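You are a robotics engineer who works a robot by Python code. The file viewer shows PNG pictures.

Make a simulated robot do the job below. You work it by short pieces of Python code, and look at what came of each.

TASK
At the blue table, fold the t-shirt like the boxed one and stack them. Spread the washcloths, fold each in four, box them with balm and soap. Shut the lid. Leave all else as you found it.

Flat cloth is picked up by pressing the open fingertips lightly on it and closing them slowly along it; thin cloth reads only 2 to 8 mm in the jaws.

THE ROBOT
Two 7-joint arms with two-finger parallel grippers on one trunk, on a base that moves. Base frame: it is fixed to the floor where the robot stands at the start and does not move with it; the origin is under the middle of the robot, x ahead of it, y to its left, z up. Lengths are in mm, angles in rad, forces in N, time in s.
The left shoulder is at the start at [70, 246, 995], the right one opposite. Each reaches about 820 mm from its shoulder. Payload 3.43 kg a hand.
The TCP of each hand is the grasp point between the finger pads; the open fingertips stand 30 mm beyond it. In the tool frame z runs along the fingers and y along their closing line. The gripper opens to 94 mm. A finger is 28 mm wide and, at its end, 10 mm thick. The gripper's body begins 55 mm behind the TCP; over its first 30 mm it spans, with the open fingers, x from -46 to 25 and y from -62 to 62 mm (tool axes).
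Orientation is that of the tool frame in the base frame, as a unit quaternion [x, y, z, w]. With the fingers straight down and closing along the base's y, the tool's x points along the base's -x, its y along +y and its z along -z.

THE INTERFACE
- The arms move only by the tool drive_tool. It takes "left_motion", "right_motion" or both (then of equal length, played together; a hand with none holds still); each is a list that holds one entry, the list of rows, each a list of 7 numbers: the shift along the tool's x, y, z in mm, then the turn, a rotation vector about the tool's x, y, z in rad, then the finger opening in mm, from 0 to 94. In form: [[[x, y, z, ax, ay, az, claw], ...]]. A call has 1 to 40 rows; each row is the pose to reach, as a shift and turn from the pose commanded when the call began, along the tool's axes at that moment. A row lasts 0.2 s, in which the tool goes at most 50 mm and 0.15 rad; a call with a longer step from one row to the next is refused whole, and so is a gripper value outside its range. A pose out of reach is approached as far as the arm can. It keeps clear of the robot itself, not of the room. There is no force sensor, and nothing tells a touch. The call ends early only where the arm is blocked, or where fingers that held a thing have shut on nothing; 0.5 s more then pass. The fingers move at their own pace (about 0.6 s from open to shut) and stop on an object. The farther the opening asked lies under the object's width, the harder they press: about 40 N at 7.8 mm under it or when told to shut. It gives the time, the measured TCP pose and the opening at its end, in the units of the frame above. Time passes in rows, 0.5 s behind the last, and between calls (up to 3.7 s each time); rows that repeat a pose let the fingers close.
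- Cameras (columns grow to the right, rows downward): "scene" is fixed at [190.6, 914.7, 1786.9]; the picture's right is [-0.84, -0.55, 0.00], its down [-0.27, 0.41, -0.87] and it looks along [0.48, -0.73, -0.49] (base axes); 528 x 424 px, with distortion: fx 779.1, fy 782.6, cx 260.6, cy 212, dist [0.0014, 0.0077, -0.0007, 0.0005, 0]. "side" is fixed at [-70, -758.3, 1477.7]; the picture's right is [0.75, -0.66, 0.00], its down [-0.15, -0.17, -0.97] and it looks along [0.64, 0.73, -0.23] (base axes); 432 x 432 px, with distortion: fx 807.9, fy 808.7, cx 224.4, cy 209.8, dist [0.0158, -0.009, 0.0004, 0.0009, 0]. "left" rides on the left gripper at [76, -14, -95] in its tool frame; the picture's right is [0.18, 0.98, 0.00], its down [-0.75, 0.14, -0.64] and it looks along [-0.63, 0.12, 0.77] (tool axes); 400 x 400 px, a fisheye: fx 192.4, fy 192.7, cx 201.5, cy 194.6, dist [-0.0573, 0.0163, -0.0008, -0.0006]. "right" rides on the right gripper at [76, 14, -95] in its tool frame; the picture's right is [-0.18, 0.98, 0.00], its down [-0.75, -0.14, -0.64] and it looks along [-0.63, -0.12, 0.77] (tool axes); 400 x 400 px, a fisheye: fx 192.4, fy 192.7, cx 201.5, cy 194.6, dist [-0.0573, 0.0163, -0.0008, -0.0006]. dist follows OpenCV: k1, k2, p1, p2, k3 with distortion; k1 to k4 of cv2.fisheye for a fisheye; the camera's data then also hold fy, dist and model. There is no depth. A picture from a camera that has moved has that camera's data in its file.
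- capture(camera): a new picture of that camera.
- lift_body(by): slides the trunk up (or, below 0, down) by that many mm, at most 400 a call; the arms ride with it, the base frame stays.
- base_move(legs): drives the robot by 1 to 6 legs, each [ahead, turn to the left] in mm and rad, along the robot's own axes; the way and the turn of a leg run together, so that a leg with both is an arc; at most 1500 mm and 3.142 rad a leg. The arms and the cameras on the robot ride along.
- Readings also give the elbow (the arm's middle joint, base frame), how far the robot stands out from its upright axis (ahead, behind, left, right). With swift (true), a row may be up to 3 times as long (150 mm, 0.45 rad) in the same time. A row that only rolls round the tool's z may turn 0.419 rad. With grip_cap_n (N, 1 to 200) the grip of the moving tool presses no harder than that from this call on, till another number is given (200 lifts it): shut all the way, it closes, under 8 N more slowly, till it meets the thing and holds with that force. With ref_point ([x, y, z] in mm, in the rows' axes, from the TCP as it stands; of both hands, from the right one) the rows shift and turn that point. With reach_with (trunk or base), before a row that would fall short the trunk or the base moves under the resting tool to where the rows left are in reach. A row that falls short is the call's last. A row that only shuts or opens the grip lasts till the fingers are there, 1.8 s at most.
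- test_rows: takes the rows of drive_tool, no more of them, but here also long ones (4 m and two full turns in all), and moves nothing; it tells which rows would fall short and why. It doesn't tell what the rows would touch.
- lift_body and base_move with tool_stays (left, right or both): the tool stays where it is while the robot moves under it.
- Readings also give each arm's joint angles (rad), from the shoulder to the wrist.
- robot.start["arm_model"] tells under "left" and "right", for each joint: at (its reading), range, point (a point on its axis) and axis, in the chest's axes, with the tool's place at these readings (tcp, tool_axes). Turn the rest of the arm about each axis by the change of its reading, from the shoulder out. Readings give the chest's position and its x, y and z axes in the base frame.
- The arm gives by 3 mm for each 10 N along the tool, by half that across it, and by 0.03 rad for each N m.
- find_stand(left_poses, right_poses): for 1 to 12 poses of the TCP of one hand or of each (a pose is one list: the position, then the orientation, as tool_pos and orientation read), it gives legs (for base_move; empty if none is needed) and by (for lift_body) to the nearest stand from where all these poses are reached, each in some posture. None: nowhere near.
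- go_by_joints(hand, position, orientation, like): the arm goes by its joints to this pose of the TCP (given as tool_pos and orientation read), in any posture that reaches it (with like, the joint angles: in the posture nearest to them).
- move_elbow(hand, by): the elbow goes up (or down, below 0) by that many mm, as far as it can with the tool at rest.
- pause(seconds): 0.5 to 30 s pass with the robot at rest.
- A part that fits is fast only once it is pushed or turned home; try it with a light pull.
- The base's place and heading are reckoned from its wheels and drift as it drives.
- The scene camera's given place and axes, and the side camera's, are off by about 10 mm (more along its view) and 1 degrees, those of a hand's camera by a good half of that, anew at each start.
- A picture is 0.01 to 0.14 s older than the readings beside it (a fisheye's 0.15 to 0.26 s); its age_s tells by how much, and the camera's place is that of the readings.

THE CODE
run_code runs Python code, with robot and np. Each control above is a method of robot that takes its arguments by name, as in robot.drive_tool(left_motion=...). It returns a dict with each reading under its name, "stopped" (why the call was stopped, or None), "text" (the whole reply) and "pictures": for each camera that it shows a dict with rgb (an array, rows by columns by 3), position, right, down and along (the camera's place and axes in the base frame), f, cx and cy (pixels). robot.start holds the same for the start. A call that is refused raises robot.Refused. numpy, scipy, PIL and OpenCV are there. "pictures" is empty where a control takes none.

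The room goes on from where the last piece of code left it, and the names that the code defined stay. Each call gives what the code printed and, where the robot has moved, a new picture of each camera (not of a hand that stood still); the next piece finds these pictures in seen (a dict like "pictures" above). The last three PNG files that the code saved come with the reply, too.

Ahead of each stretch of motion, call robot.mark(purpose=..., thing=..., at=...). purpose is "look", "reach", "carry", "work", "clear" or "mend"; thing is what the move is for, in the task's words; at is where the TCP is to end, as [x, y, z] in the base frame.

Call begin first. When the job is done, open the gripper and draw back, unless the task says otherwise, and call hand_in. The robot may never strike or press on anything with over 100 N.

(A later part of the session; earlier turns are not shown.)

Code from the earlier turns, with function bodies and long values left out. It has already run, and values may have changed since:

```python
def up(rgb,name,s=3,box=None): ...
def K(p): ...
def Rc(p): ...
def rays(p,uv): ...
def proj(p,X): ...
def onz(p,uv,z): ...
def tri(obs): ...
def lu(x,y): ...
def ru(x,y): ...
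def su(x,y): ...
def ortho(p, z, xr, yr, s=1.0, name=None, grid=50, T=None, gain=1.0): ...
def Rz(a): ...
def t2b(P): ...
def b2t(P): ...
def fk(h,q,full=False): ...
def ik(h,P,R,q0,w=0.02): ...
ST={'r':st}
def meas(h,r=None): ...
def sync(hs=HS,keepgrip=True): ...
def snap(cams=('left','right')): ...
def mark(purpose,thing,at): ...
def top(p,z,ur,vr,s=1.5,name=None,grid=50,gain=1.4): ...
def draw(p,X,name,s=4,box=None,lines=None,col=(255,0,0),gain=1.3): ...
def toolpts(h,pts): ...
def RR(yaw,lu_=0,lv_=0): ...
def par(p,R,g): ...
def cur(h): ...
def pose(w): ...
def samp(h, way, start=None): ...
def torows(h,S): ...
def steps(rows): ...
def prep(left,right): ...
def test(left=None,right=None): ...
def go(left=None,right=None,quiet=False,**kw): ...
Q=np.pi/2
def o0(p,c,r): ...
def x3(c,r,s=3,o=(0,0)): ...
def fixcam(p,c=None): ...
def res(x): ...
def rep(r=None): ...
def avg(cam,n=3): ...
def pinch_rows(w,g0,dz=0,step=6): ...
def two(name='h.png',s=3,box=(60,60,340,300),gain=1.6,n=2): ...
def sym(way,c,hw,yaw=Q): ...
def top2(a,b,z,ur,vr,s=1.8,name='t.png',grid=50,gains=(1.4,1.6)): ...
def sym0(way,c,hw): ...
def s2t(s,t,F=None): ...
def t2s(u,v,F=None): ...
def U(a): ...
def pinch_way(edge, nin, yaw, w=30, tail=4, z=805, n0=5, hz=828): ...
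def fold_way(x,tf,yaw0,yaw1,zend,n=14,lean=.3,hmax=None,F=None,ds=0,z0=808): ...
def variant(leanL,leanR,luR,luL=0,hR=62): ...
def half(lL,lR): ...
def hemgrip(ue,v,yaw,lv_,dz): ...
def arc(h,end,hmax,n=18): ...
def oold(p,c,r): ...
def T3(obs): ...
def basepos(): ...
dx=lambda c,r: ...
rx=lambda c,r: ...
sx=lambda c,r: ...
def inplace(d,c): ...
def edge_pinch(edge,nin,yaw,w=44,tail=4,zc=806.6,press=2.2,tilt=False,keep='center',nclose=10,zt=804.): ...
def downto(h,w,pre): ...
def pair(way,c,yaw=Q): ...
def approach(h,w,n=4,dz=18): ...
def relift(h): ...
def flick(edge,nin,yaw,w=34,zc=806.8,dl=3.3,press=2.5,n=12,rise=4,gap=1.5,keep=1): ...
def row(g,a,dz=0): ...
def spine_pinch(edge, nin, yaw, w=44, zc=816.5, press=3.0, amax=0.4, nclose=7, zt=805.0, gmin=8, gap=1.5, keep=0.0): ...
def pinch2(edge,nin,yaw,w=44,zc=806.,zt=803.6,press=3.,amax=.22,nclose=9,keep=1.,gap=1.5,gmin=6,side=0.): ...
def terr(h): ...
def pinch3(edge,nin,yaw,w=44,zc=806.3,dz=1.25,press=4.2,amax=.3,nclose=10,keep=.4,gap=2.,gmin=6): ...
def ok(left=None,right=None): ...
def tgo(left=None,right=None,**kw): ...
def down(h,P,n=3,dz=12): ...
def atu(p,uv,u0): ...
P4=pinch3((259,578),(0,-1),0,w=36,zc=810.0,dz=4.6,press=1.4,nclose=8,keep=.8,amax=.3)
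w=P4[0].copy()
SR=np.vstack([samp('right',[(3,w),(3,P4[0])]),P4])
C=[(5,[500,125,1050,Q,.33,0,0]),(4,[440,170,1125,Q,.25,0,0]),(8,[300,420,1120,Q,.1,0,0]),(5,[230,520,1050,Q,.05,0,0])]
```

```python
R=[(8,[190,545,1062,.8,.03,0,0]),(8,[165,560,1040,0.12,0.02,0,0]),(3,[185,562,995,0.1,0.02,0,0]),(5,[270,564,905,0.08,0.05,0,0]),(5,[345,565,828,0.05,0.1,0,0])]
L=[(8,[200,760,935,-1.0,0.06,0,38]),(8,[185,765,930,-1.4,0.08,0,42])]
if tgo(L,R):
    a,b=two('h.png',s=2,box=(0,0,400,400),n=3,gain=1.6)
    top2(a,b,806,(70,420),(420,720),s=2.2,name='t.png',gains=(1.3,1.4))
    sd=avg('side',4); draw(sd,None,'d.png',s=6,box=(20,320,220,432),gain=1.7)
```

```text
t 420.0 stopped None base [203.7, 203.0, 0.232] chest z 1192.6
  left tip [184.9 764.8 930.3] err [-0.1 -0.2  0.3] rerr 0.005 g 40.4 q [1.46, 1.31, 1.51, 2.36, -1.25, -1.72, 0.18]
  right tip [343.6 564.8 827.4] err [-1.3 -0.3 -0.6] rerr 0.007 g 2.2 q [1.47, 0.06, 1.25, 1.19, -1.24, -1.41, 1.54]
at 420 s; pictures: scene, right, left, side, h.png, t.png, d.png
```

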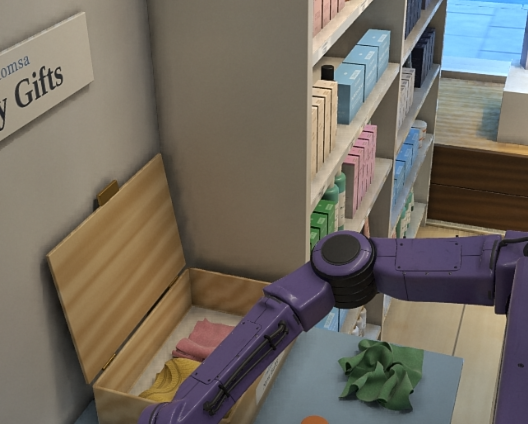

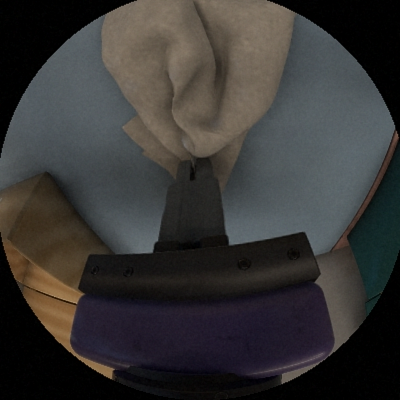

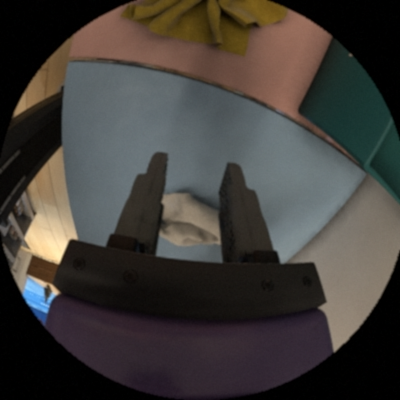

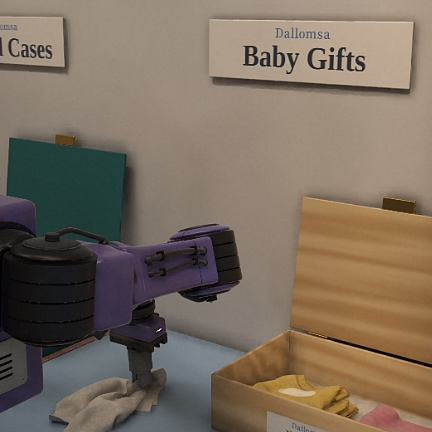

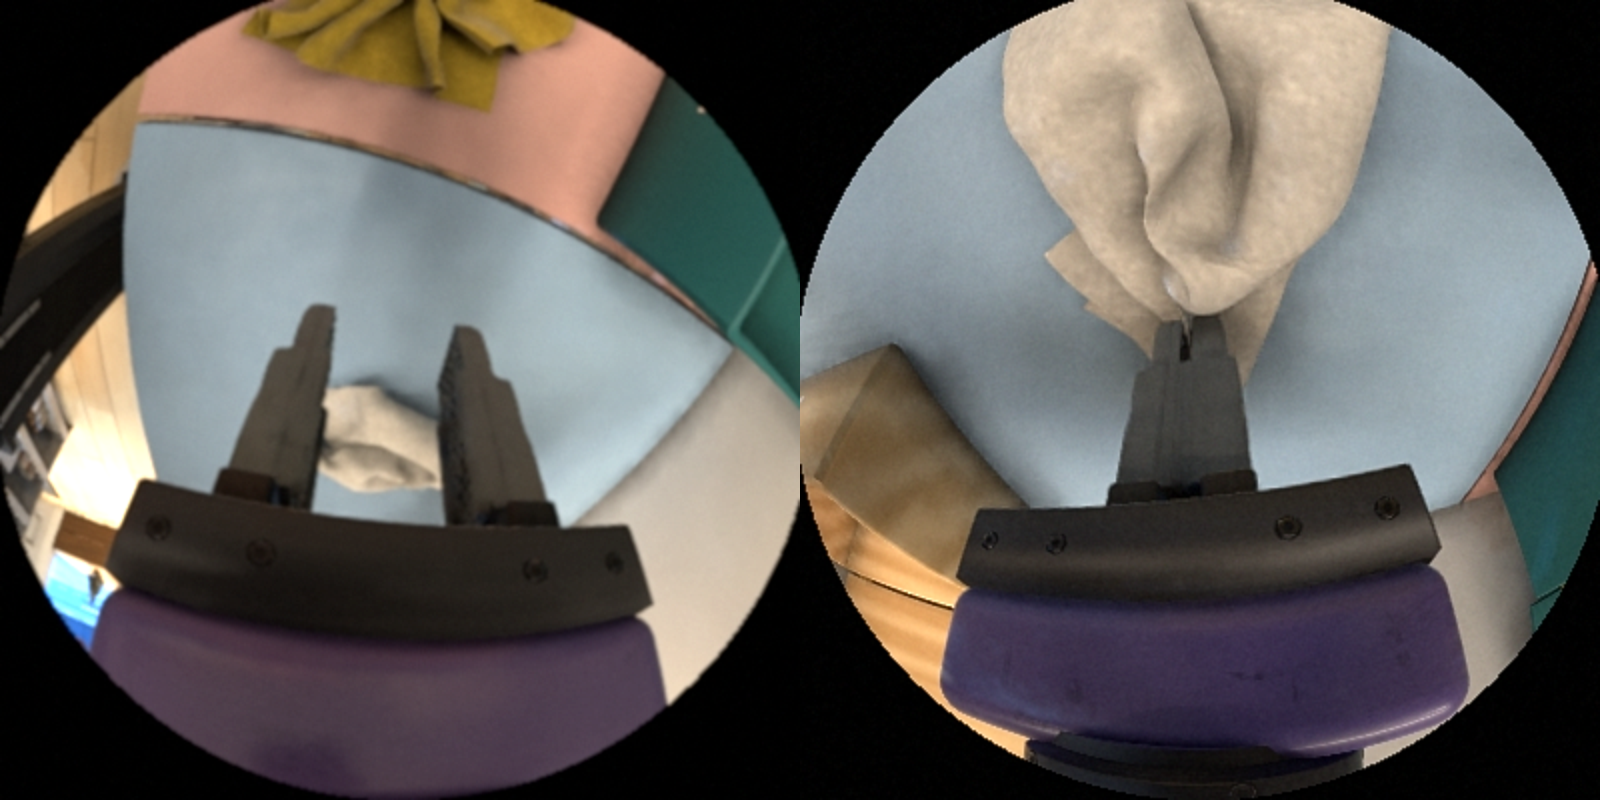

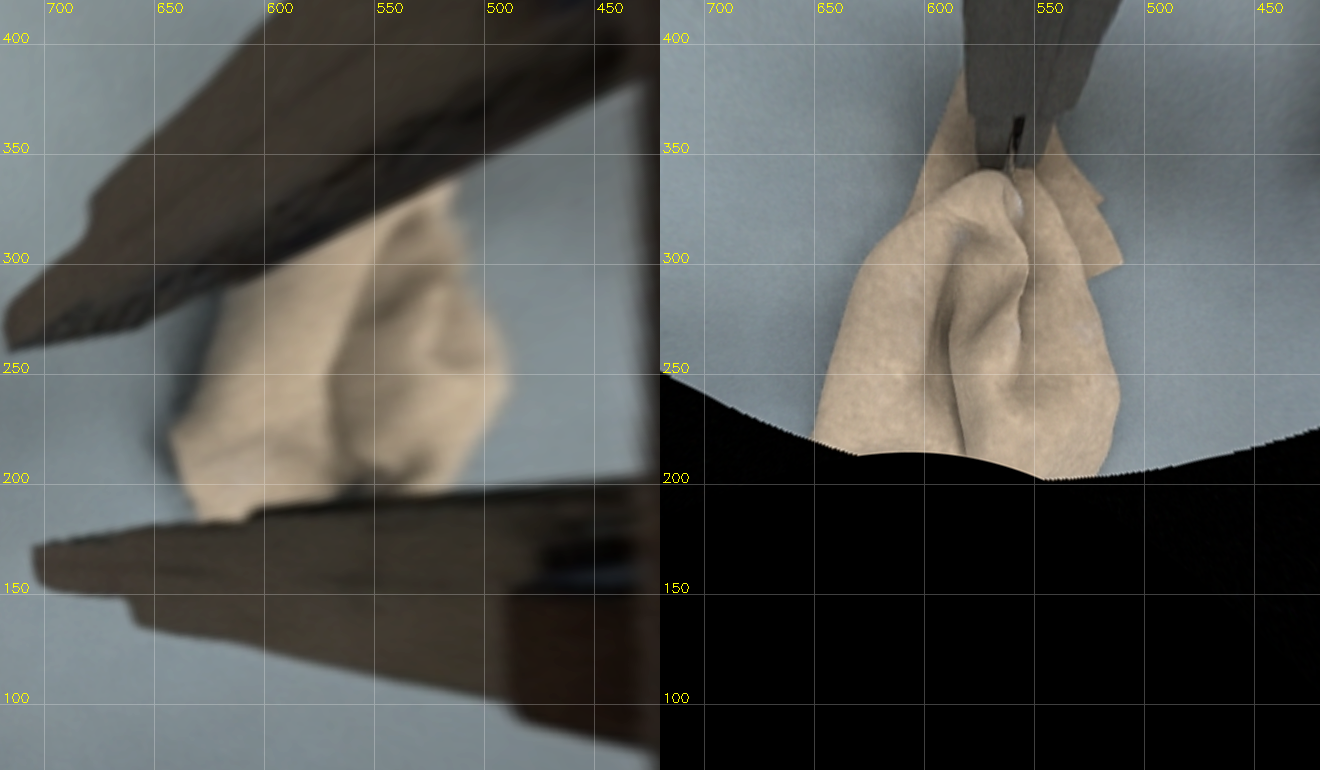

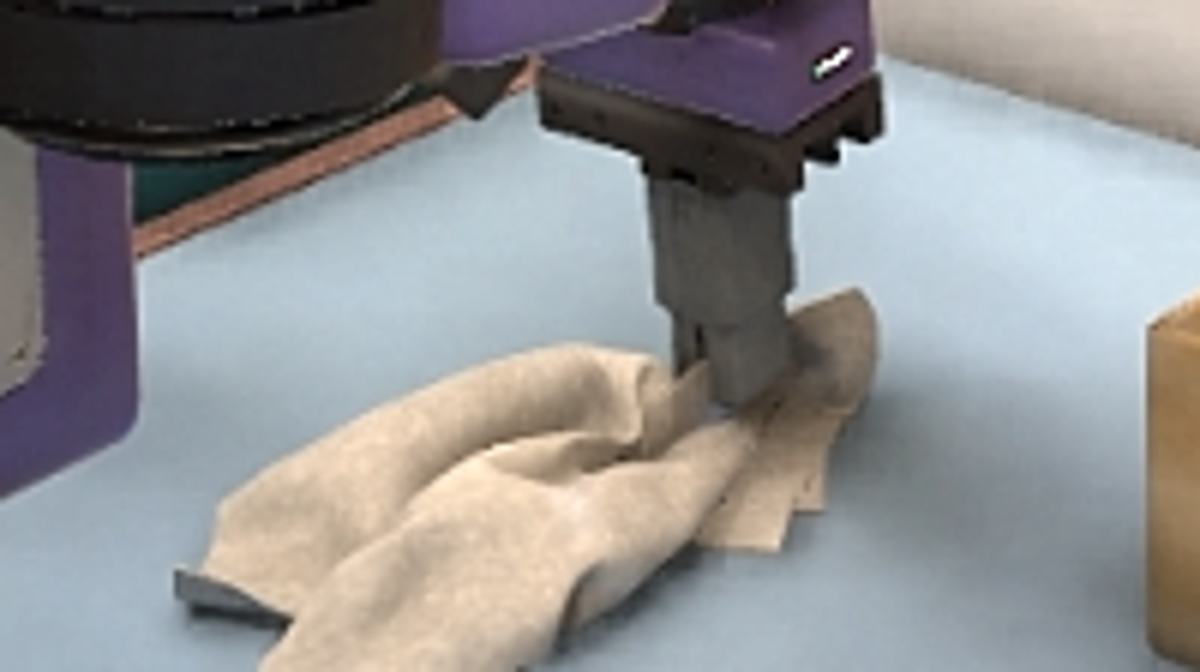

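```python
R=[(2,[345,565,832,0.05,0.1,0,22]),(3,[335,560,880,0.2,0.08,0,34]),(12,[170,485,880,1.45,0.05,0,44])]
L=[(5,[185,765,930,-1.4,0.08,0,42]),(12,[172,680,880,-1.5,0.06,0,44])]
if tgo(L,R):
    a,b=two('h.png',s=3,box=(80,90,330,270),n=4,gain=1.6)
    top2(a,b,806,(90,340),(460,700),s=2.8,name='t.png',gains=(1.3,1.4))
    sd=avg('side',4); draw(sd,None,'d.png',s=7,box=(20,340,190,432),gain=1.7)
```

```text
t 423.9 stopped None base [203.7, 203.0, 0.232] chest z 1194.6
  left tip [172.1 679.3 880.6] err [ 0.2 -0.6  0.6] rerr 0.004 g 43.4 q [1.36, 0.99, 1.44, 2.3, -1.4, -1.69, 0.34]
  right tip [169.2 483.9 880. ] err [-0.8 -1.1  0. ] rerr 0.003 g 43.2 q [1.54, 0.51, 1.29, 2.1, -1.32, -1.6, 0.67]
at 424 s; pictures: scene, right, left, side, h.png, t.png, d.png
```

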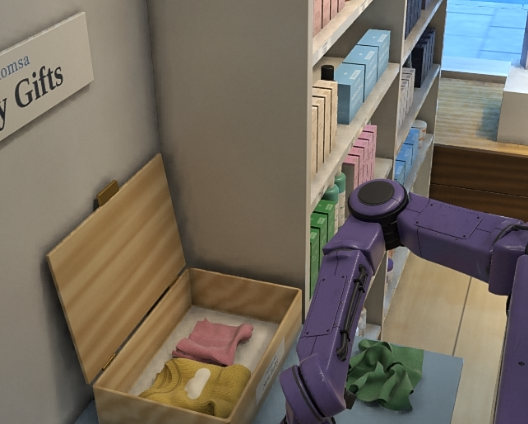

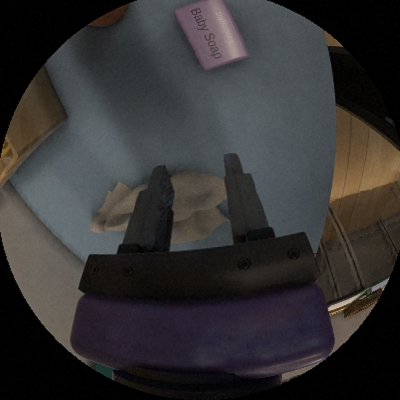

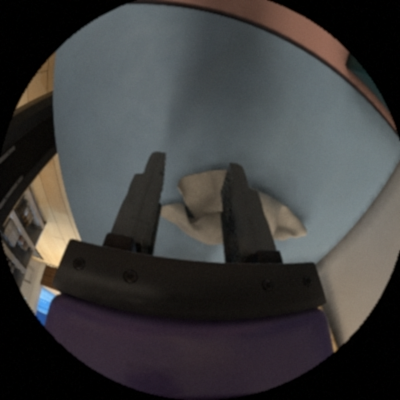

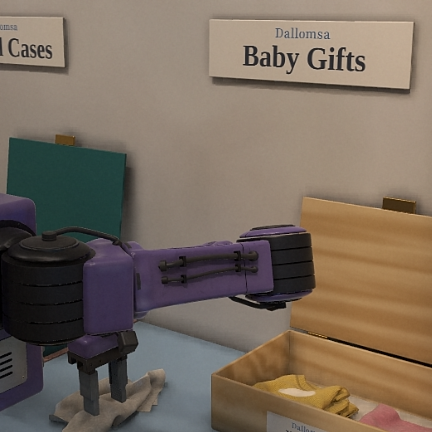

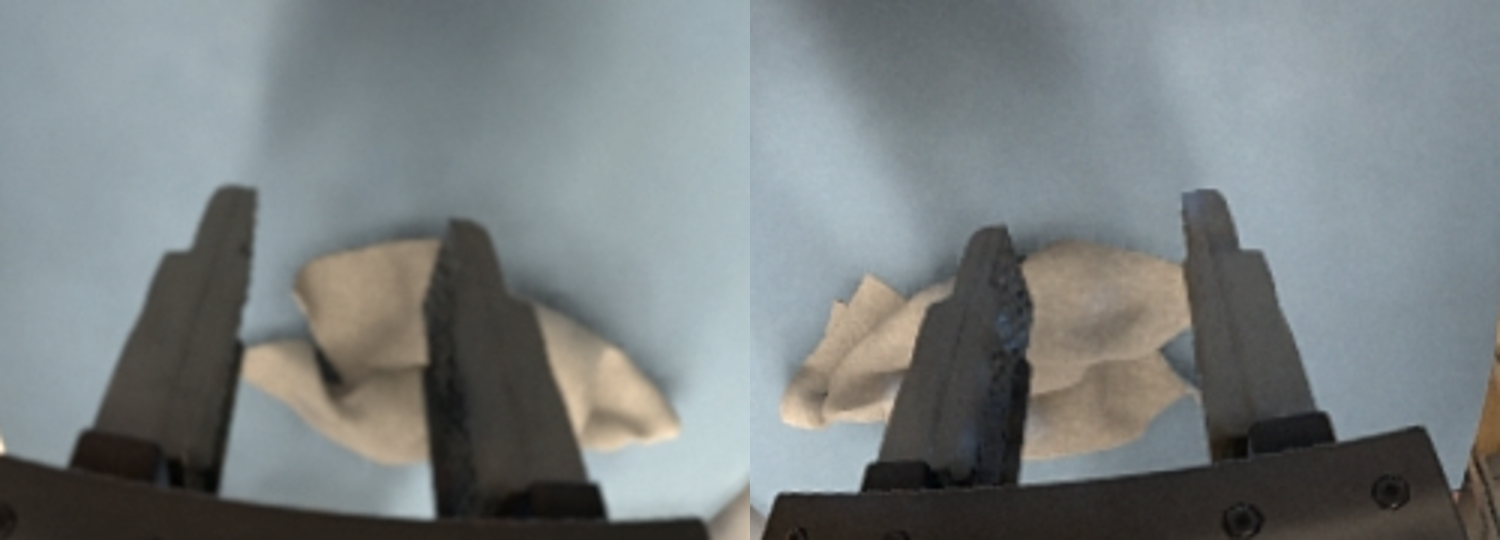

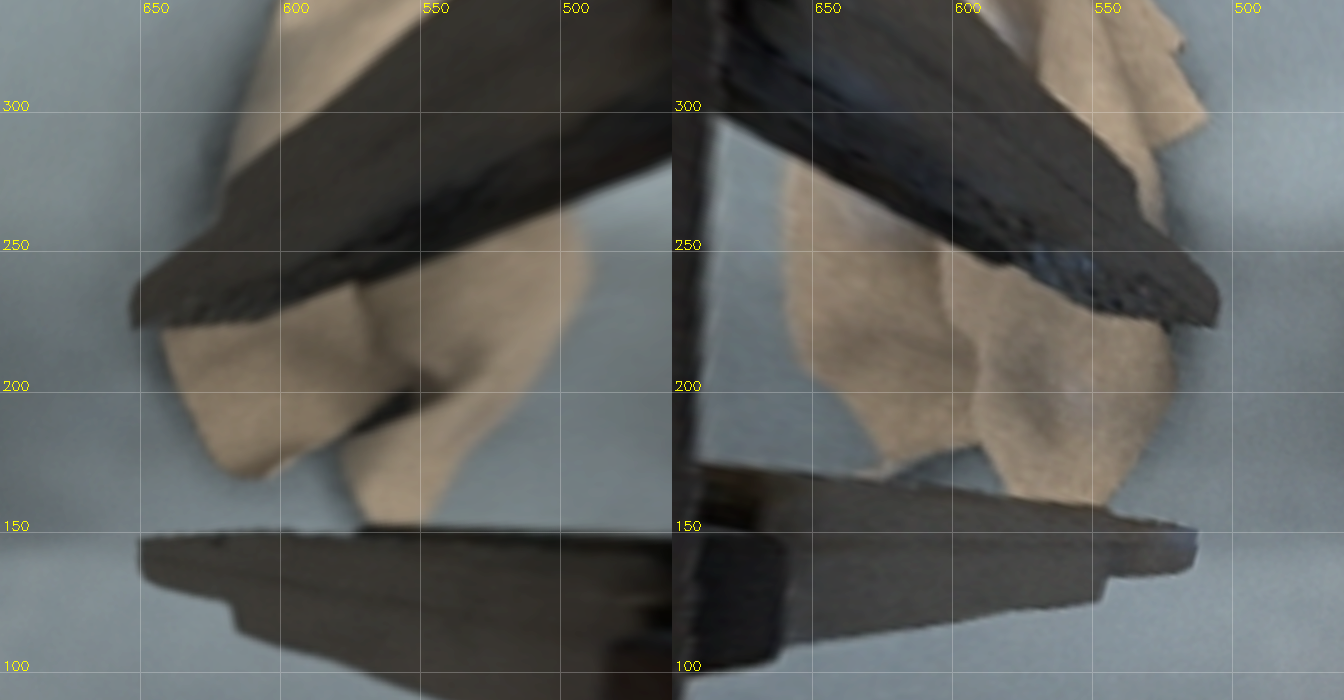

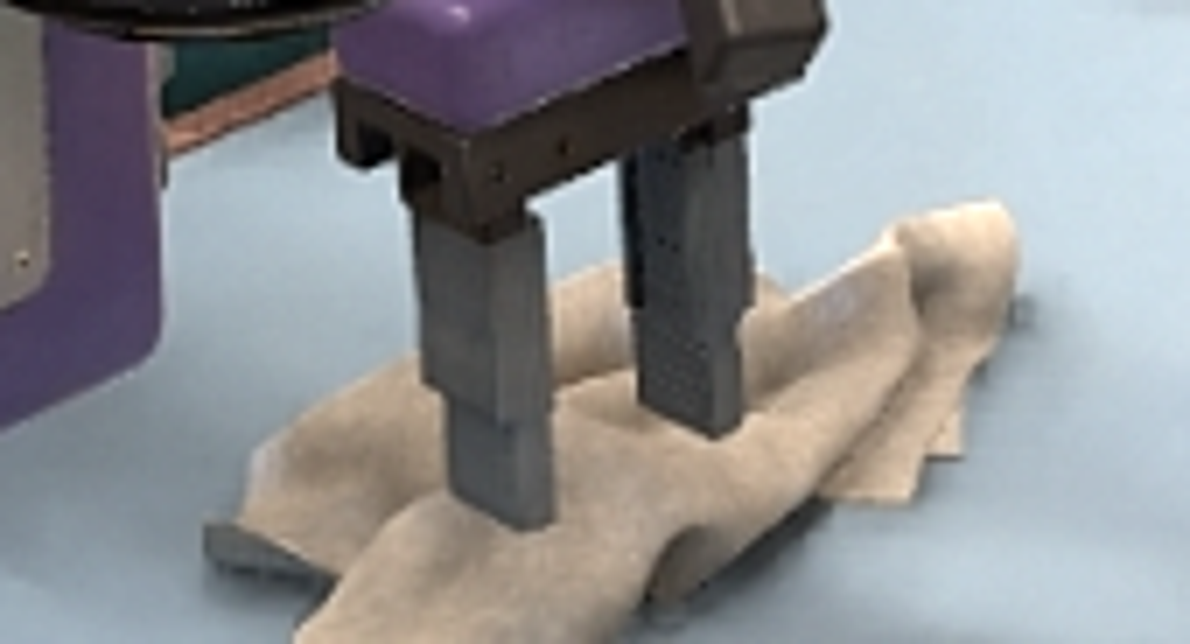

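```python
R=[(6,[152,545,852,1.35,0.05,0,46])]
mark('reach','cream washcloth',[152,556,830])
if tgo(None,R):
    a,b=two('h.png',s=4,box=(120,110,290,250),n=4,gain=1.7)
    top2(a,b,806,(100,260),(490,660),s=4,name='t.png',gains=(1.3,1.4),grid=20)
```

```text
t 425.4 stopped None base [203.7, 203.0, 0.232] chest z 1193.8
  left tip [172.2 679.8 880.6] err [ 0.3 -0.2  0.6] rerr 0.004 g 43.4 q [1.36, 0.99, 1.45, 2.3, -1.4, -1.69, 0.34]
  right tip [150.5 544.3 852.1] err [-1.5 -0.7  0.1] rerr 0.007 g 46.2 q [1.47, 0.28, 1.28, 1.97, -1.37, -1.58, 0.87]
at 425 s; pictures: scene, right, side, h.png, t.png
```

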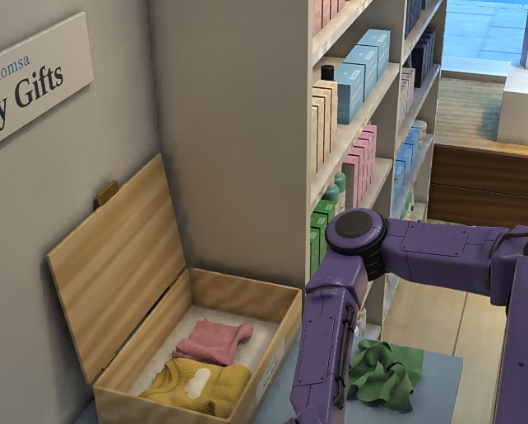

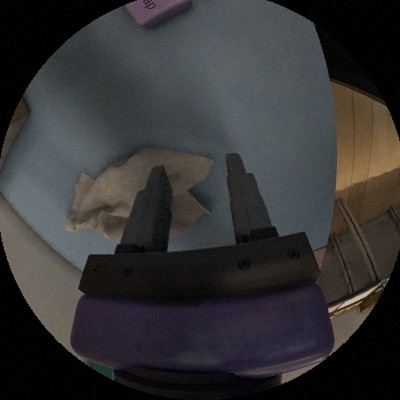

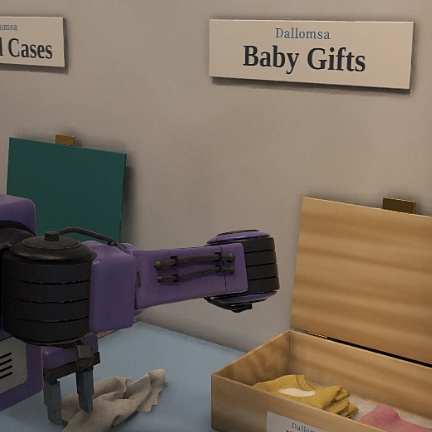

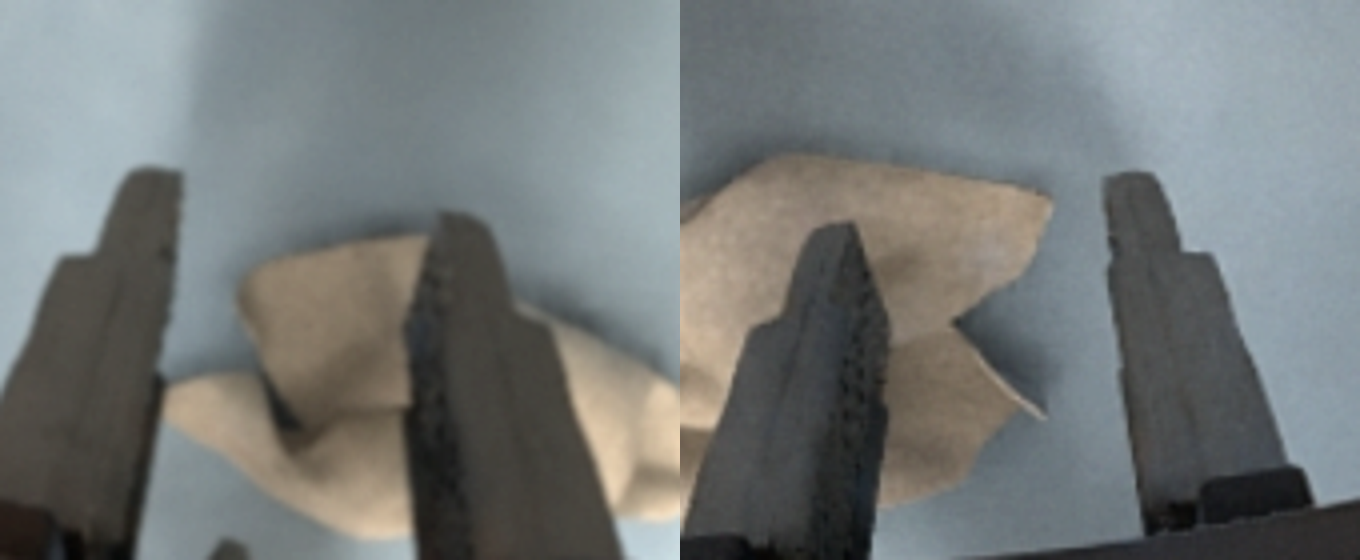

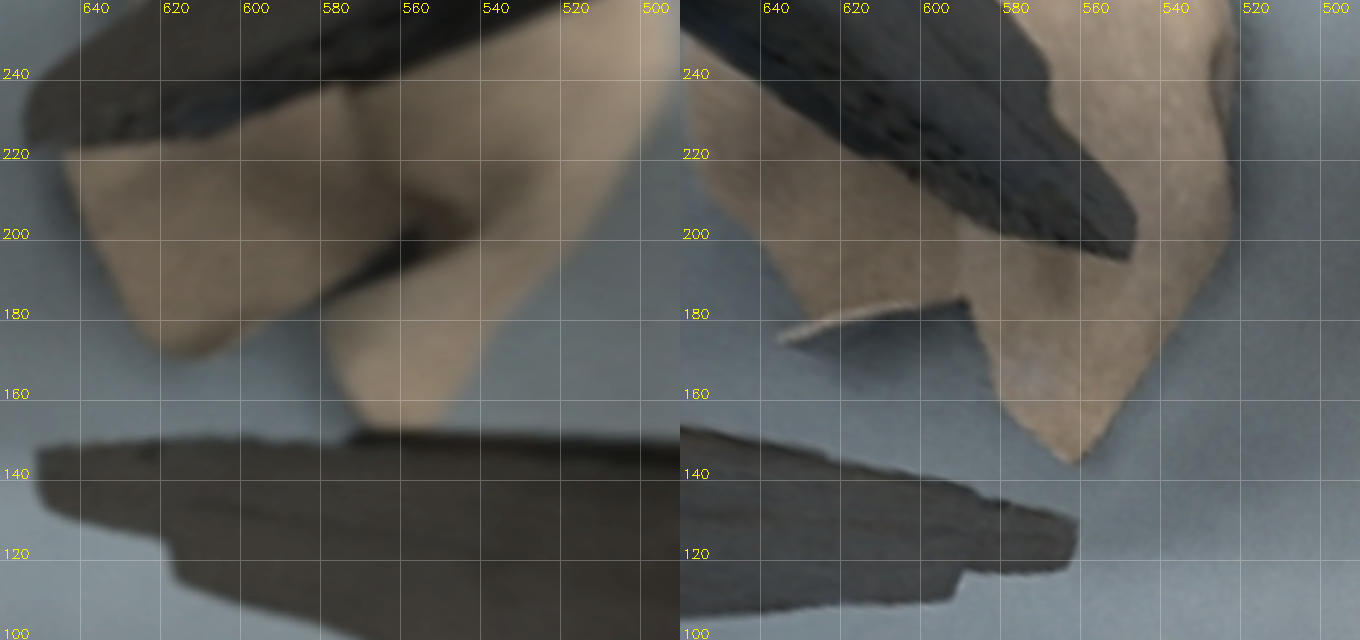

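```python
an=-.42
PR=pinch3((147,571),U(an),Q+an,w=36,press=2.8,nclose=8,dz=1.05)
SR=np.vstack([down('right',PR,4,16),PR])
if tgo(None,SR):
    print(terr('right'))
    if meas('right',ST['r'])[2]>1:
        mark('work','cream washcloth',[160,478,850])
        tgo([(8,[182,668,870,-1.3,0.04,0,36])],[(2,[166,558,820,Q+an,.05,0,0]),(6,[160,478,826,Q-.15,.05,0,0])])
    a,b=two('h.png',s=3,box=(80,90,330,270),n=4,gain=1.6)
    top2(a,b,808,(110,300),(470,680),s=3.2,name='t.png',gains=(1.3,1.4),grid=20)
```

```text
t 429.4 stopped None base [203.7, 203.0, 0.232] chest z 1194.3
  left tip [171.8 679.7 880.8] err [-0.2 -0.2  0.8] rerr 0.003 g 43.4 q [1.36, 0.99, 1.45, 2.3, -1.4, -1.69, 0.34]
  right tip [165.1 562.5 806.4] err [-1.9  0.4  2.9] rerr 0.004 g 1.8 q [1.39, 0.18, 1.23, 1.79, -1.45, -1.53, 1.02]
[806.4   2.9  -4.1  -1.6  -0.3]
t 431.7 stopped None base [203.7, 203.0, 0.232] chest z 1194.5
  left tip [181.6 667.7 870.1] err [-0.3 -0.4  0.1] rerr 0.003 g 37.4 q [1.34, 0.92, 1.45, 2.22, -1.4, -1.69, 0.54]
  right tip [158.8 477.1 826.2] err [-1.1 -0.9  0.2] rerr 0.002 g 1.8 q [1.45, 0.5, 1.21, 2.08, -1.5, -1.5, 0.69]
at 432 s; pictures: scene, right, left, side, h.png, t.png
```

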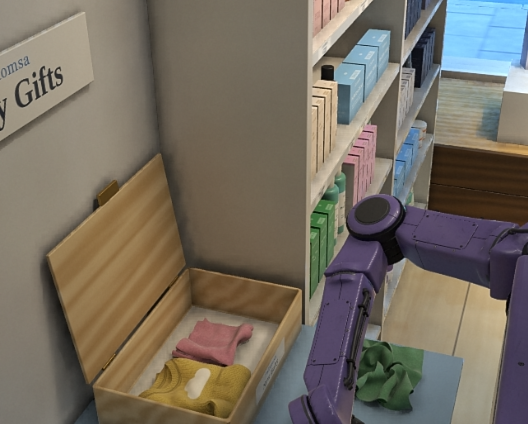

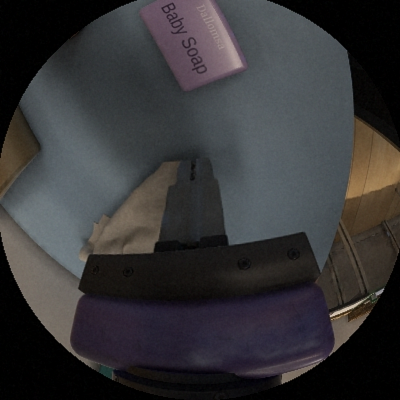

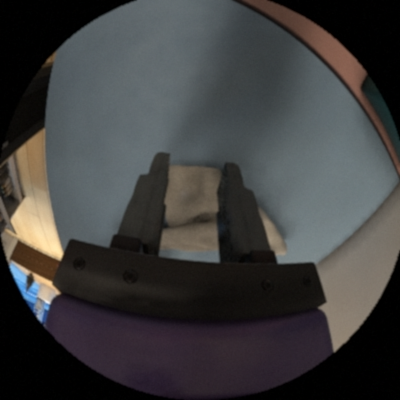

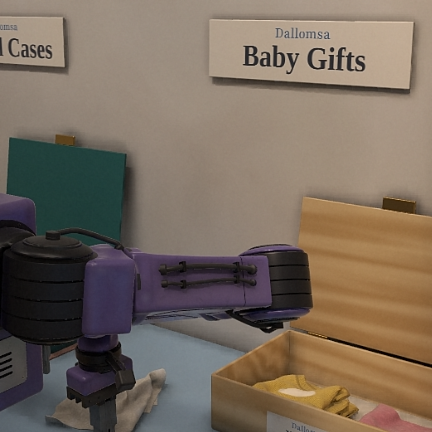

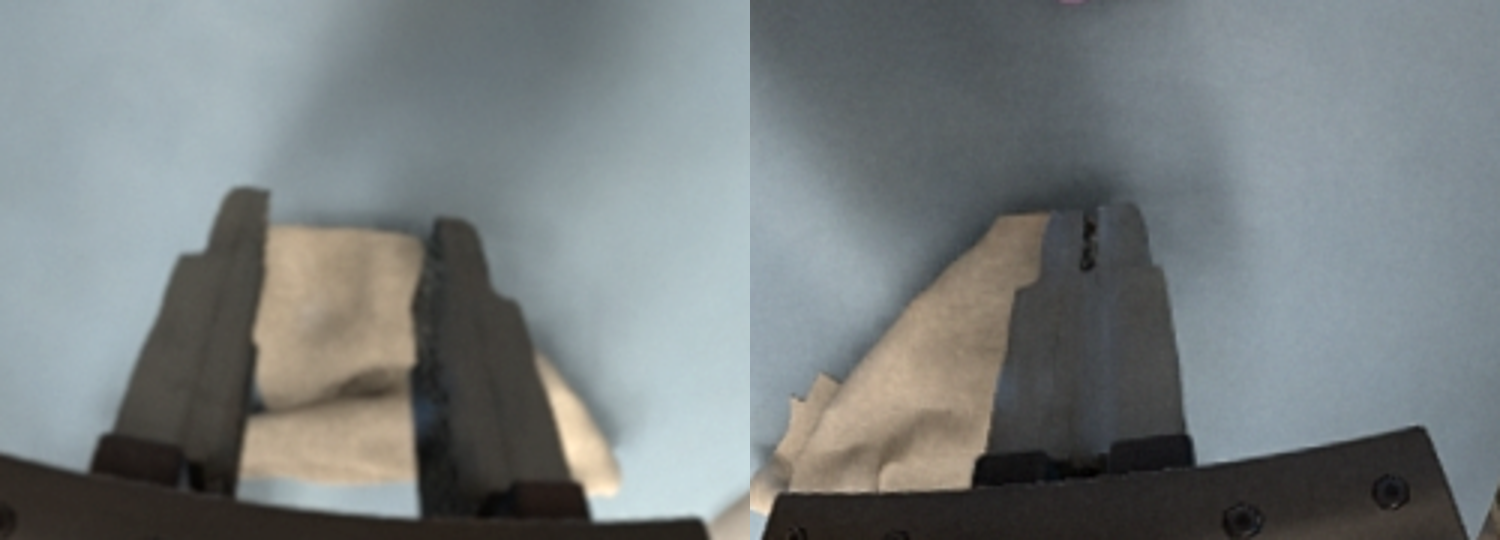

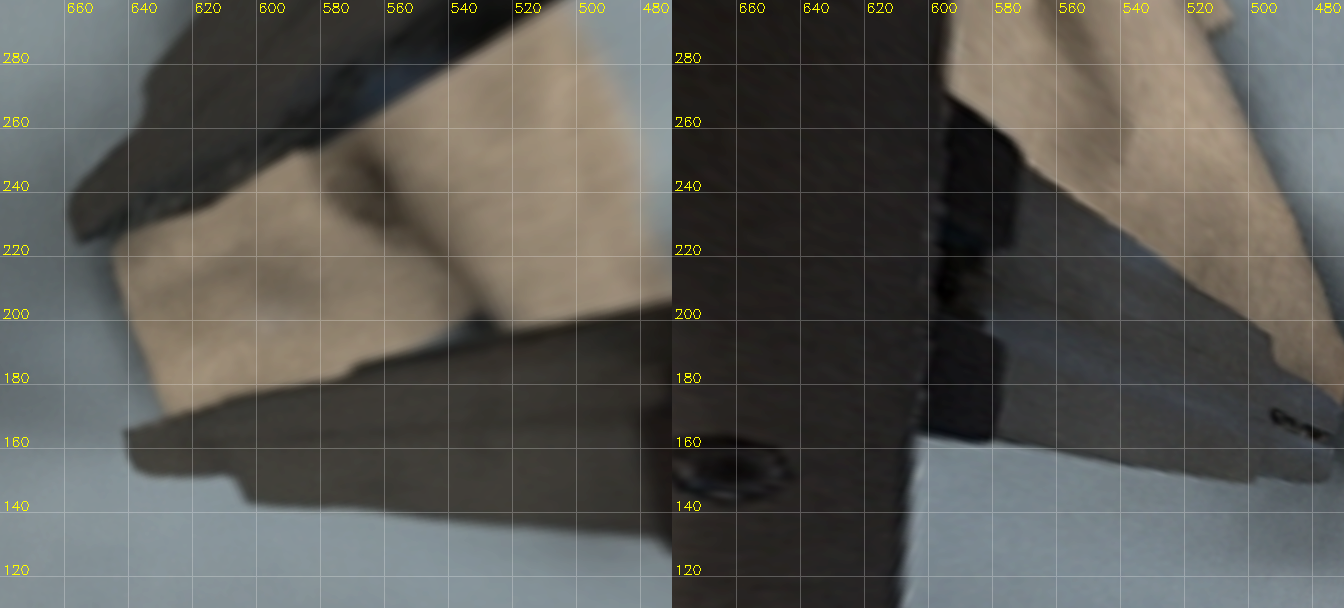

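```python
mark('reach','cream washcloth',[182,620,830])
if tgo([(5,[176,620,838,-Q+.4,0.02,0,40])],None):
    a=avg('left',4); draw(a,None,'l.png',s=6,box=(120,100,290,230),gain=1.7)
    top2(a,a,808,(130,250),(560,680),s=5,name='t.png',gains=(1.3,1.4),grid=20)
```

```text
t 433.1 stopped None base [203.7, 203.0, 0.232] chest z 1194.9
  left tip [176.1 618.7 838.4] err [ 0.1 -1.2  0.4] rerr 0.005 g 40.4 q [1.28, 0.74, 1.41, 2.12, -1.47, -1.66, 0.76]
  right tip [158.7 477.  826.2] err [-1.3 -1.   0.2] rerr 0.003 g 1.8 q [1.45, 0.5, 1.21, 2.08, -1.5, -1.5, 0.69]
at 433 s; pictures: scene, left, side, l.png, t.png
```

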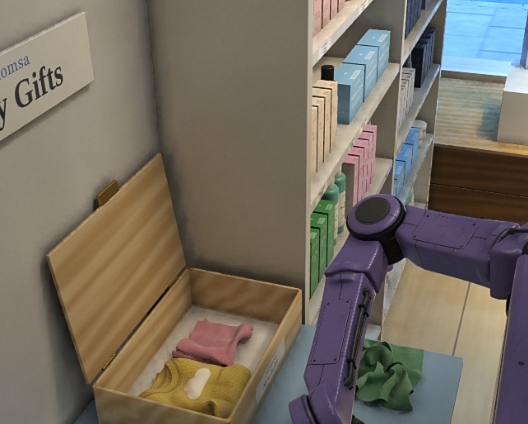

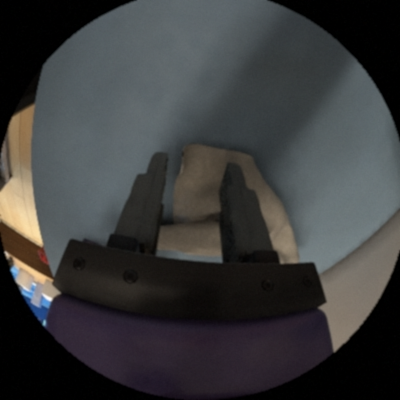

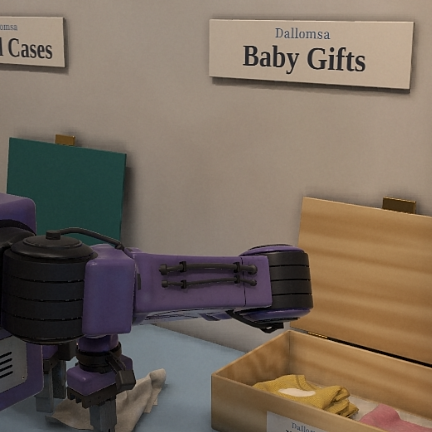

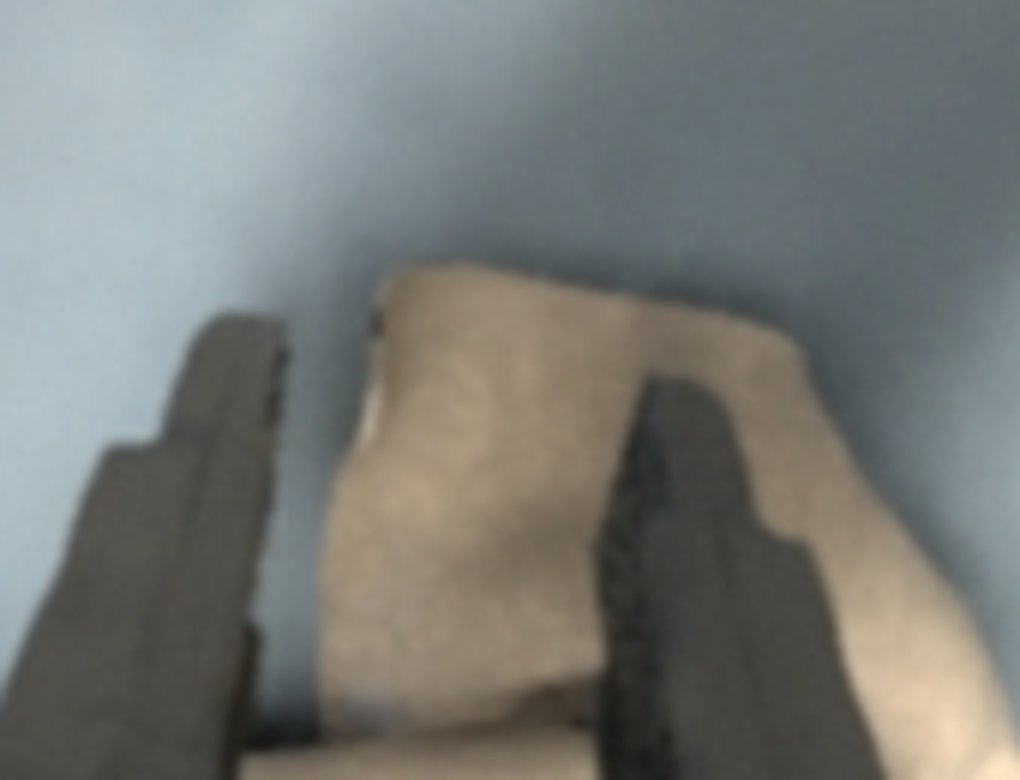

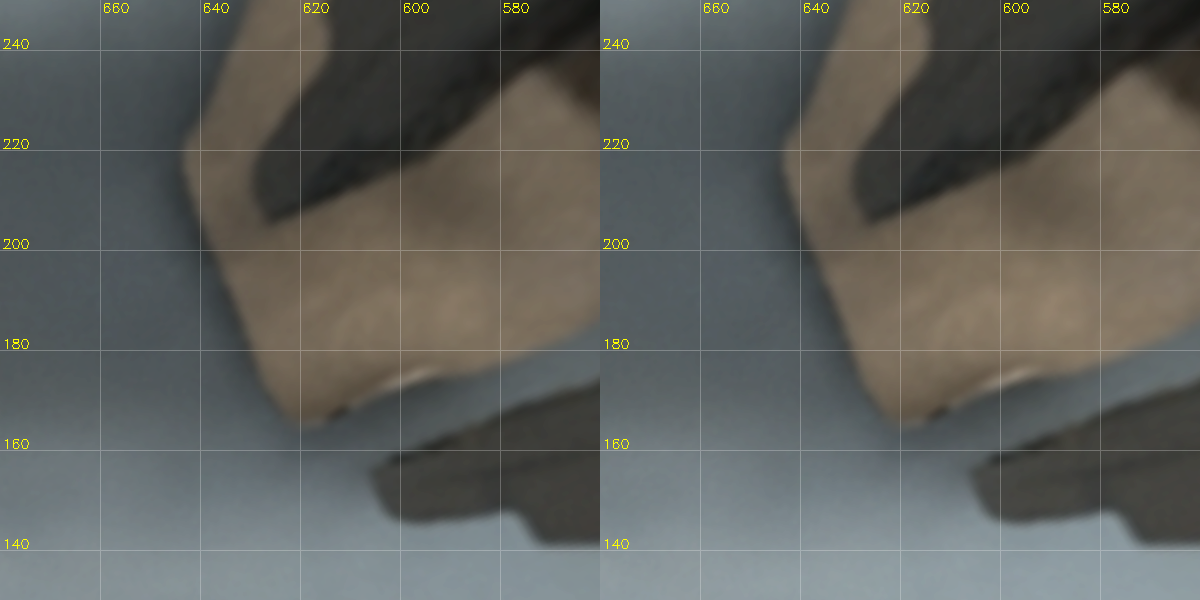

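```python
an=.39
PL=pinch3((168.5,610),U(an),-Q+an,w=32,press=2.8,nclose=7,dz=1.05)
SL=np.vstack([down('left',PL,2,14),PL])
if tgo(SL,None) and meas('left',ST['r'])[2]>1:
    L=[(4,[195,635,865,-Q+.3,0.05,0,0]),(5,[275,680,975,-Q+.1,0.05,0,0]),(5,[355,691,1055,-Q,0.08,0,0])]
    R=[(4,[185,480,868,Q-.1,0.05,0,0]),(5,[275,480,975,Q-.03,0.08,0,0]),(5,[355,479,1055,Q,0.08,0,0])]
    mark('work','cream washcloth',[355,585,1080])
    tgo(L,R)
a,b=two('h.png',s=2,box=(0,0,400,400),n=2,gain=1.5)
sd=avg('side',3); draw(sd,None,'d.png',s=4,box=(20,220,260,432),gain=1.5)
```

```text
t 436.7 stopped None base [203.7, 203.0, 0.232] chest z 1194.8
  left tip [186.2 616.  806.2] err [-0.1 -1.3  2.7] rerr 0.005 g 1.9 q [1.23, 0.68, 1.37, 2.05, -1.6, -1.63, 0.75]
  right tip [158.4 476.8 826.3] err [-1.6 -1.2  0.3] rerr 0.001 g 1.8 q [1.45, 0.5, 1.21, 2.08, -1.5, -1.5, 0.69]
t 440.1 stopped None base [203.7, 203.0, 0.232] chest z 1195.4
  left tip [ 355.   691.  1055.8] err [0.  0.  0.8] rerr 0.006 g 1.9 q [1.67, 0.71, 1.66, 1.62, -0.87, -2.04, 0.02]
  right tip [ 353.9  479.7 1055.3] err [-1.2  0.7  0.3] rerr 0.005 g 1.8 q [1.78, 0.38, 1.5, 1.47, -0.84, -1.9, 0.13]
at 442 s; pictures: scene, right, left, side, h.png, d.png
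```

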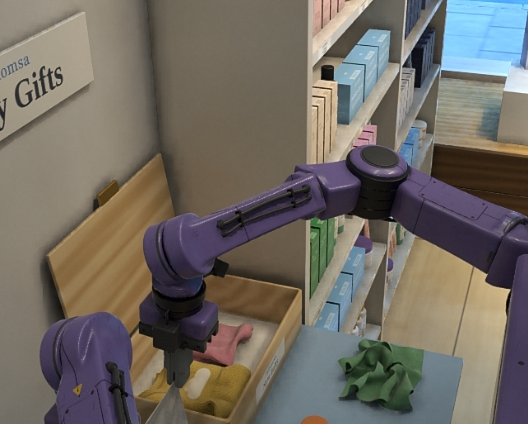

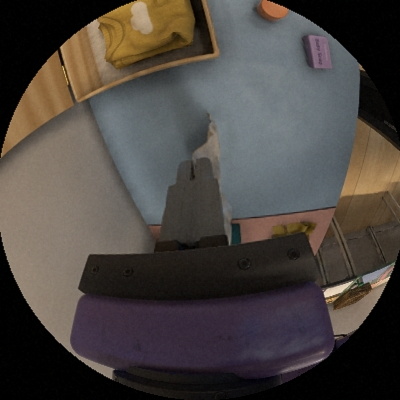

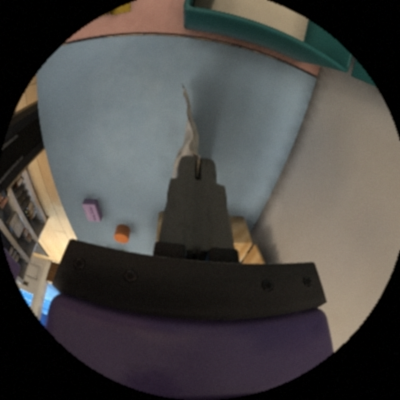

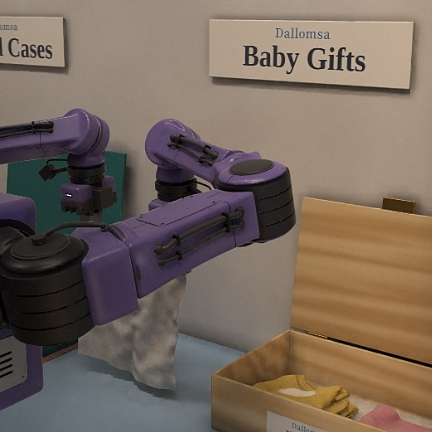

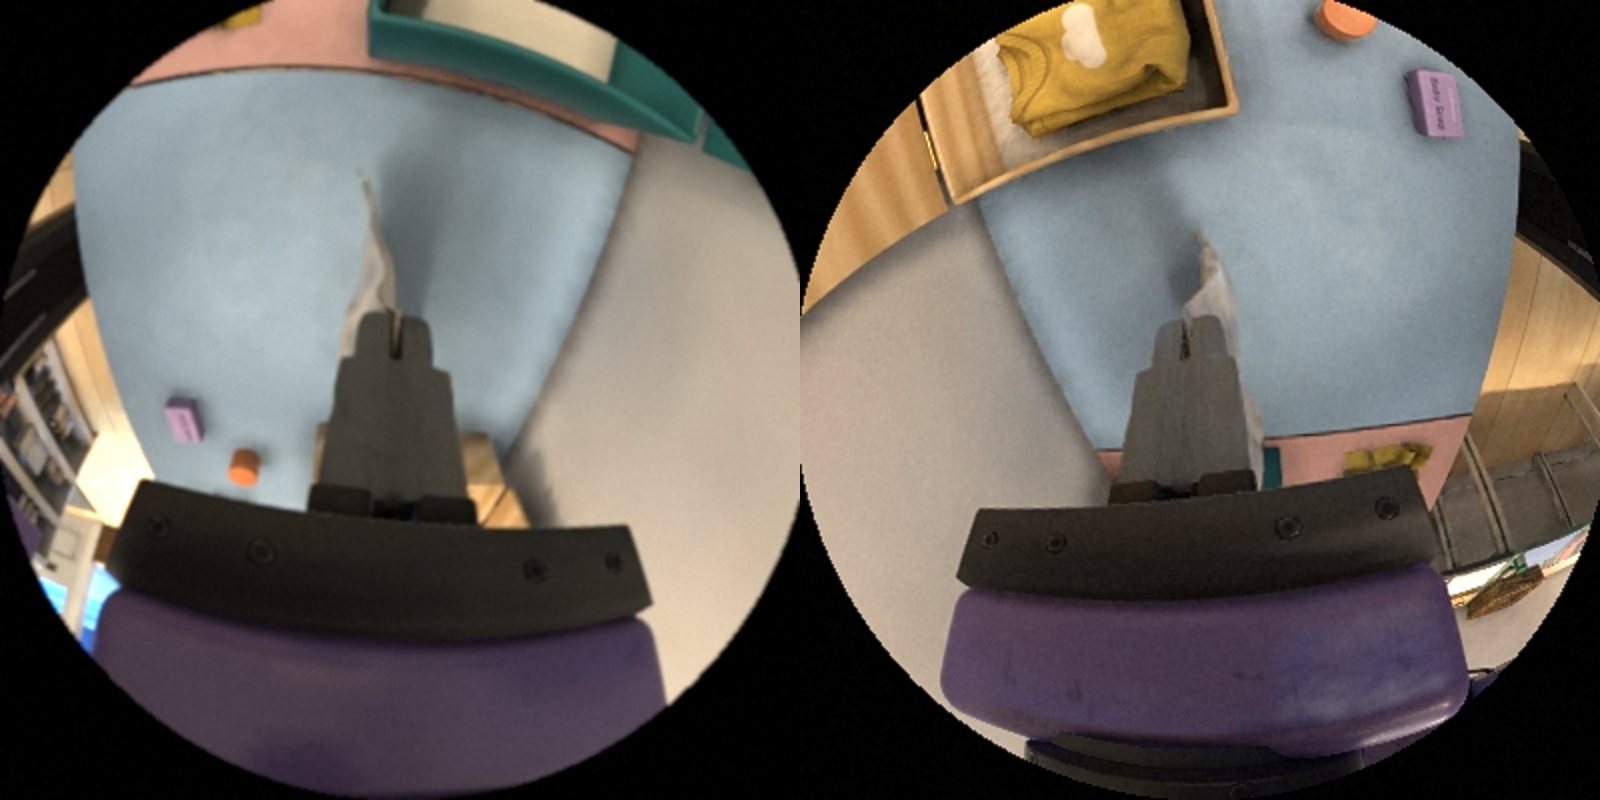

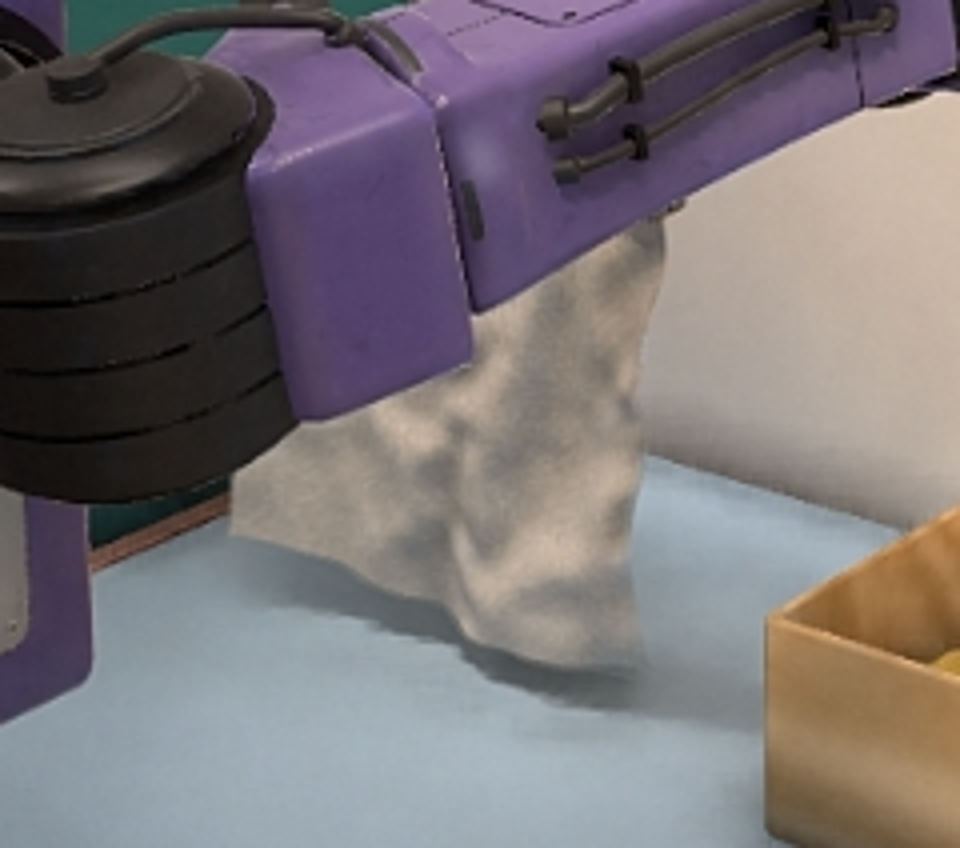

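```python
way=[(3,(340,108,1034,.1,0)),(5,(248,109,952,.14,0)),(4,(165,109.5,868,.2,0)),(3,(124,109.5,824,.22,0)),(2,(112,109.5,813,.22,0))]
L,R=pair(way,590)
mark('work','cream washcloth',[112,590,838])
if tgo(L,R):
    a,b=two('h.png',s=2,box=(0,0,400,400),n=3,gain=1.5)
    top2(a,b,806,(60,380),(430,740),s=2.2,name='t.png',gains=(1.3,1.4))
    sd=avg('side',3); draw(sd,None,'d.png',s=6,box=(20,340,220,432),gain=1.5)
```

```text
t 446.4 stopped None base [203.7, 203.0, 0.232] chest z 1195.4
  left tip [111.6 697.6 814. ] err [-0.4 -1.7  1. ] rerr 0.009 g 1.9 q [1.07, 1.13, 1.34, 2.48, -2.02, -1.56, 0.38]
  right tip [110.7 480.5 813.3] err [-1.2 -0.1  0.3] rerr 0.002 g 1.8 q [1.42, 0.43, 1.09, 2.25, -1.77, -1.6, 0.9]
at 446 s; pictures: scene, right, left, side, h.png, t.png, d.png
```

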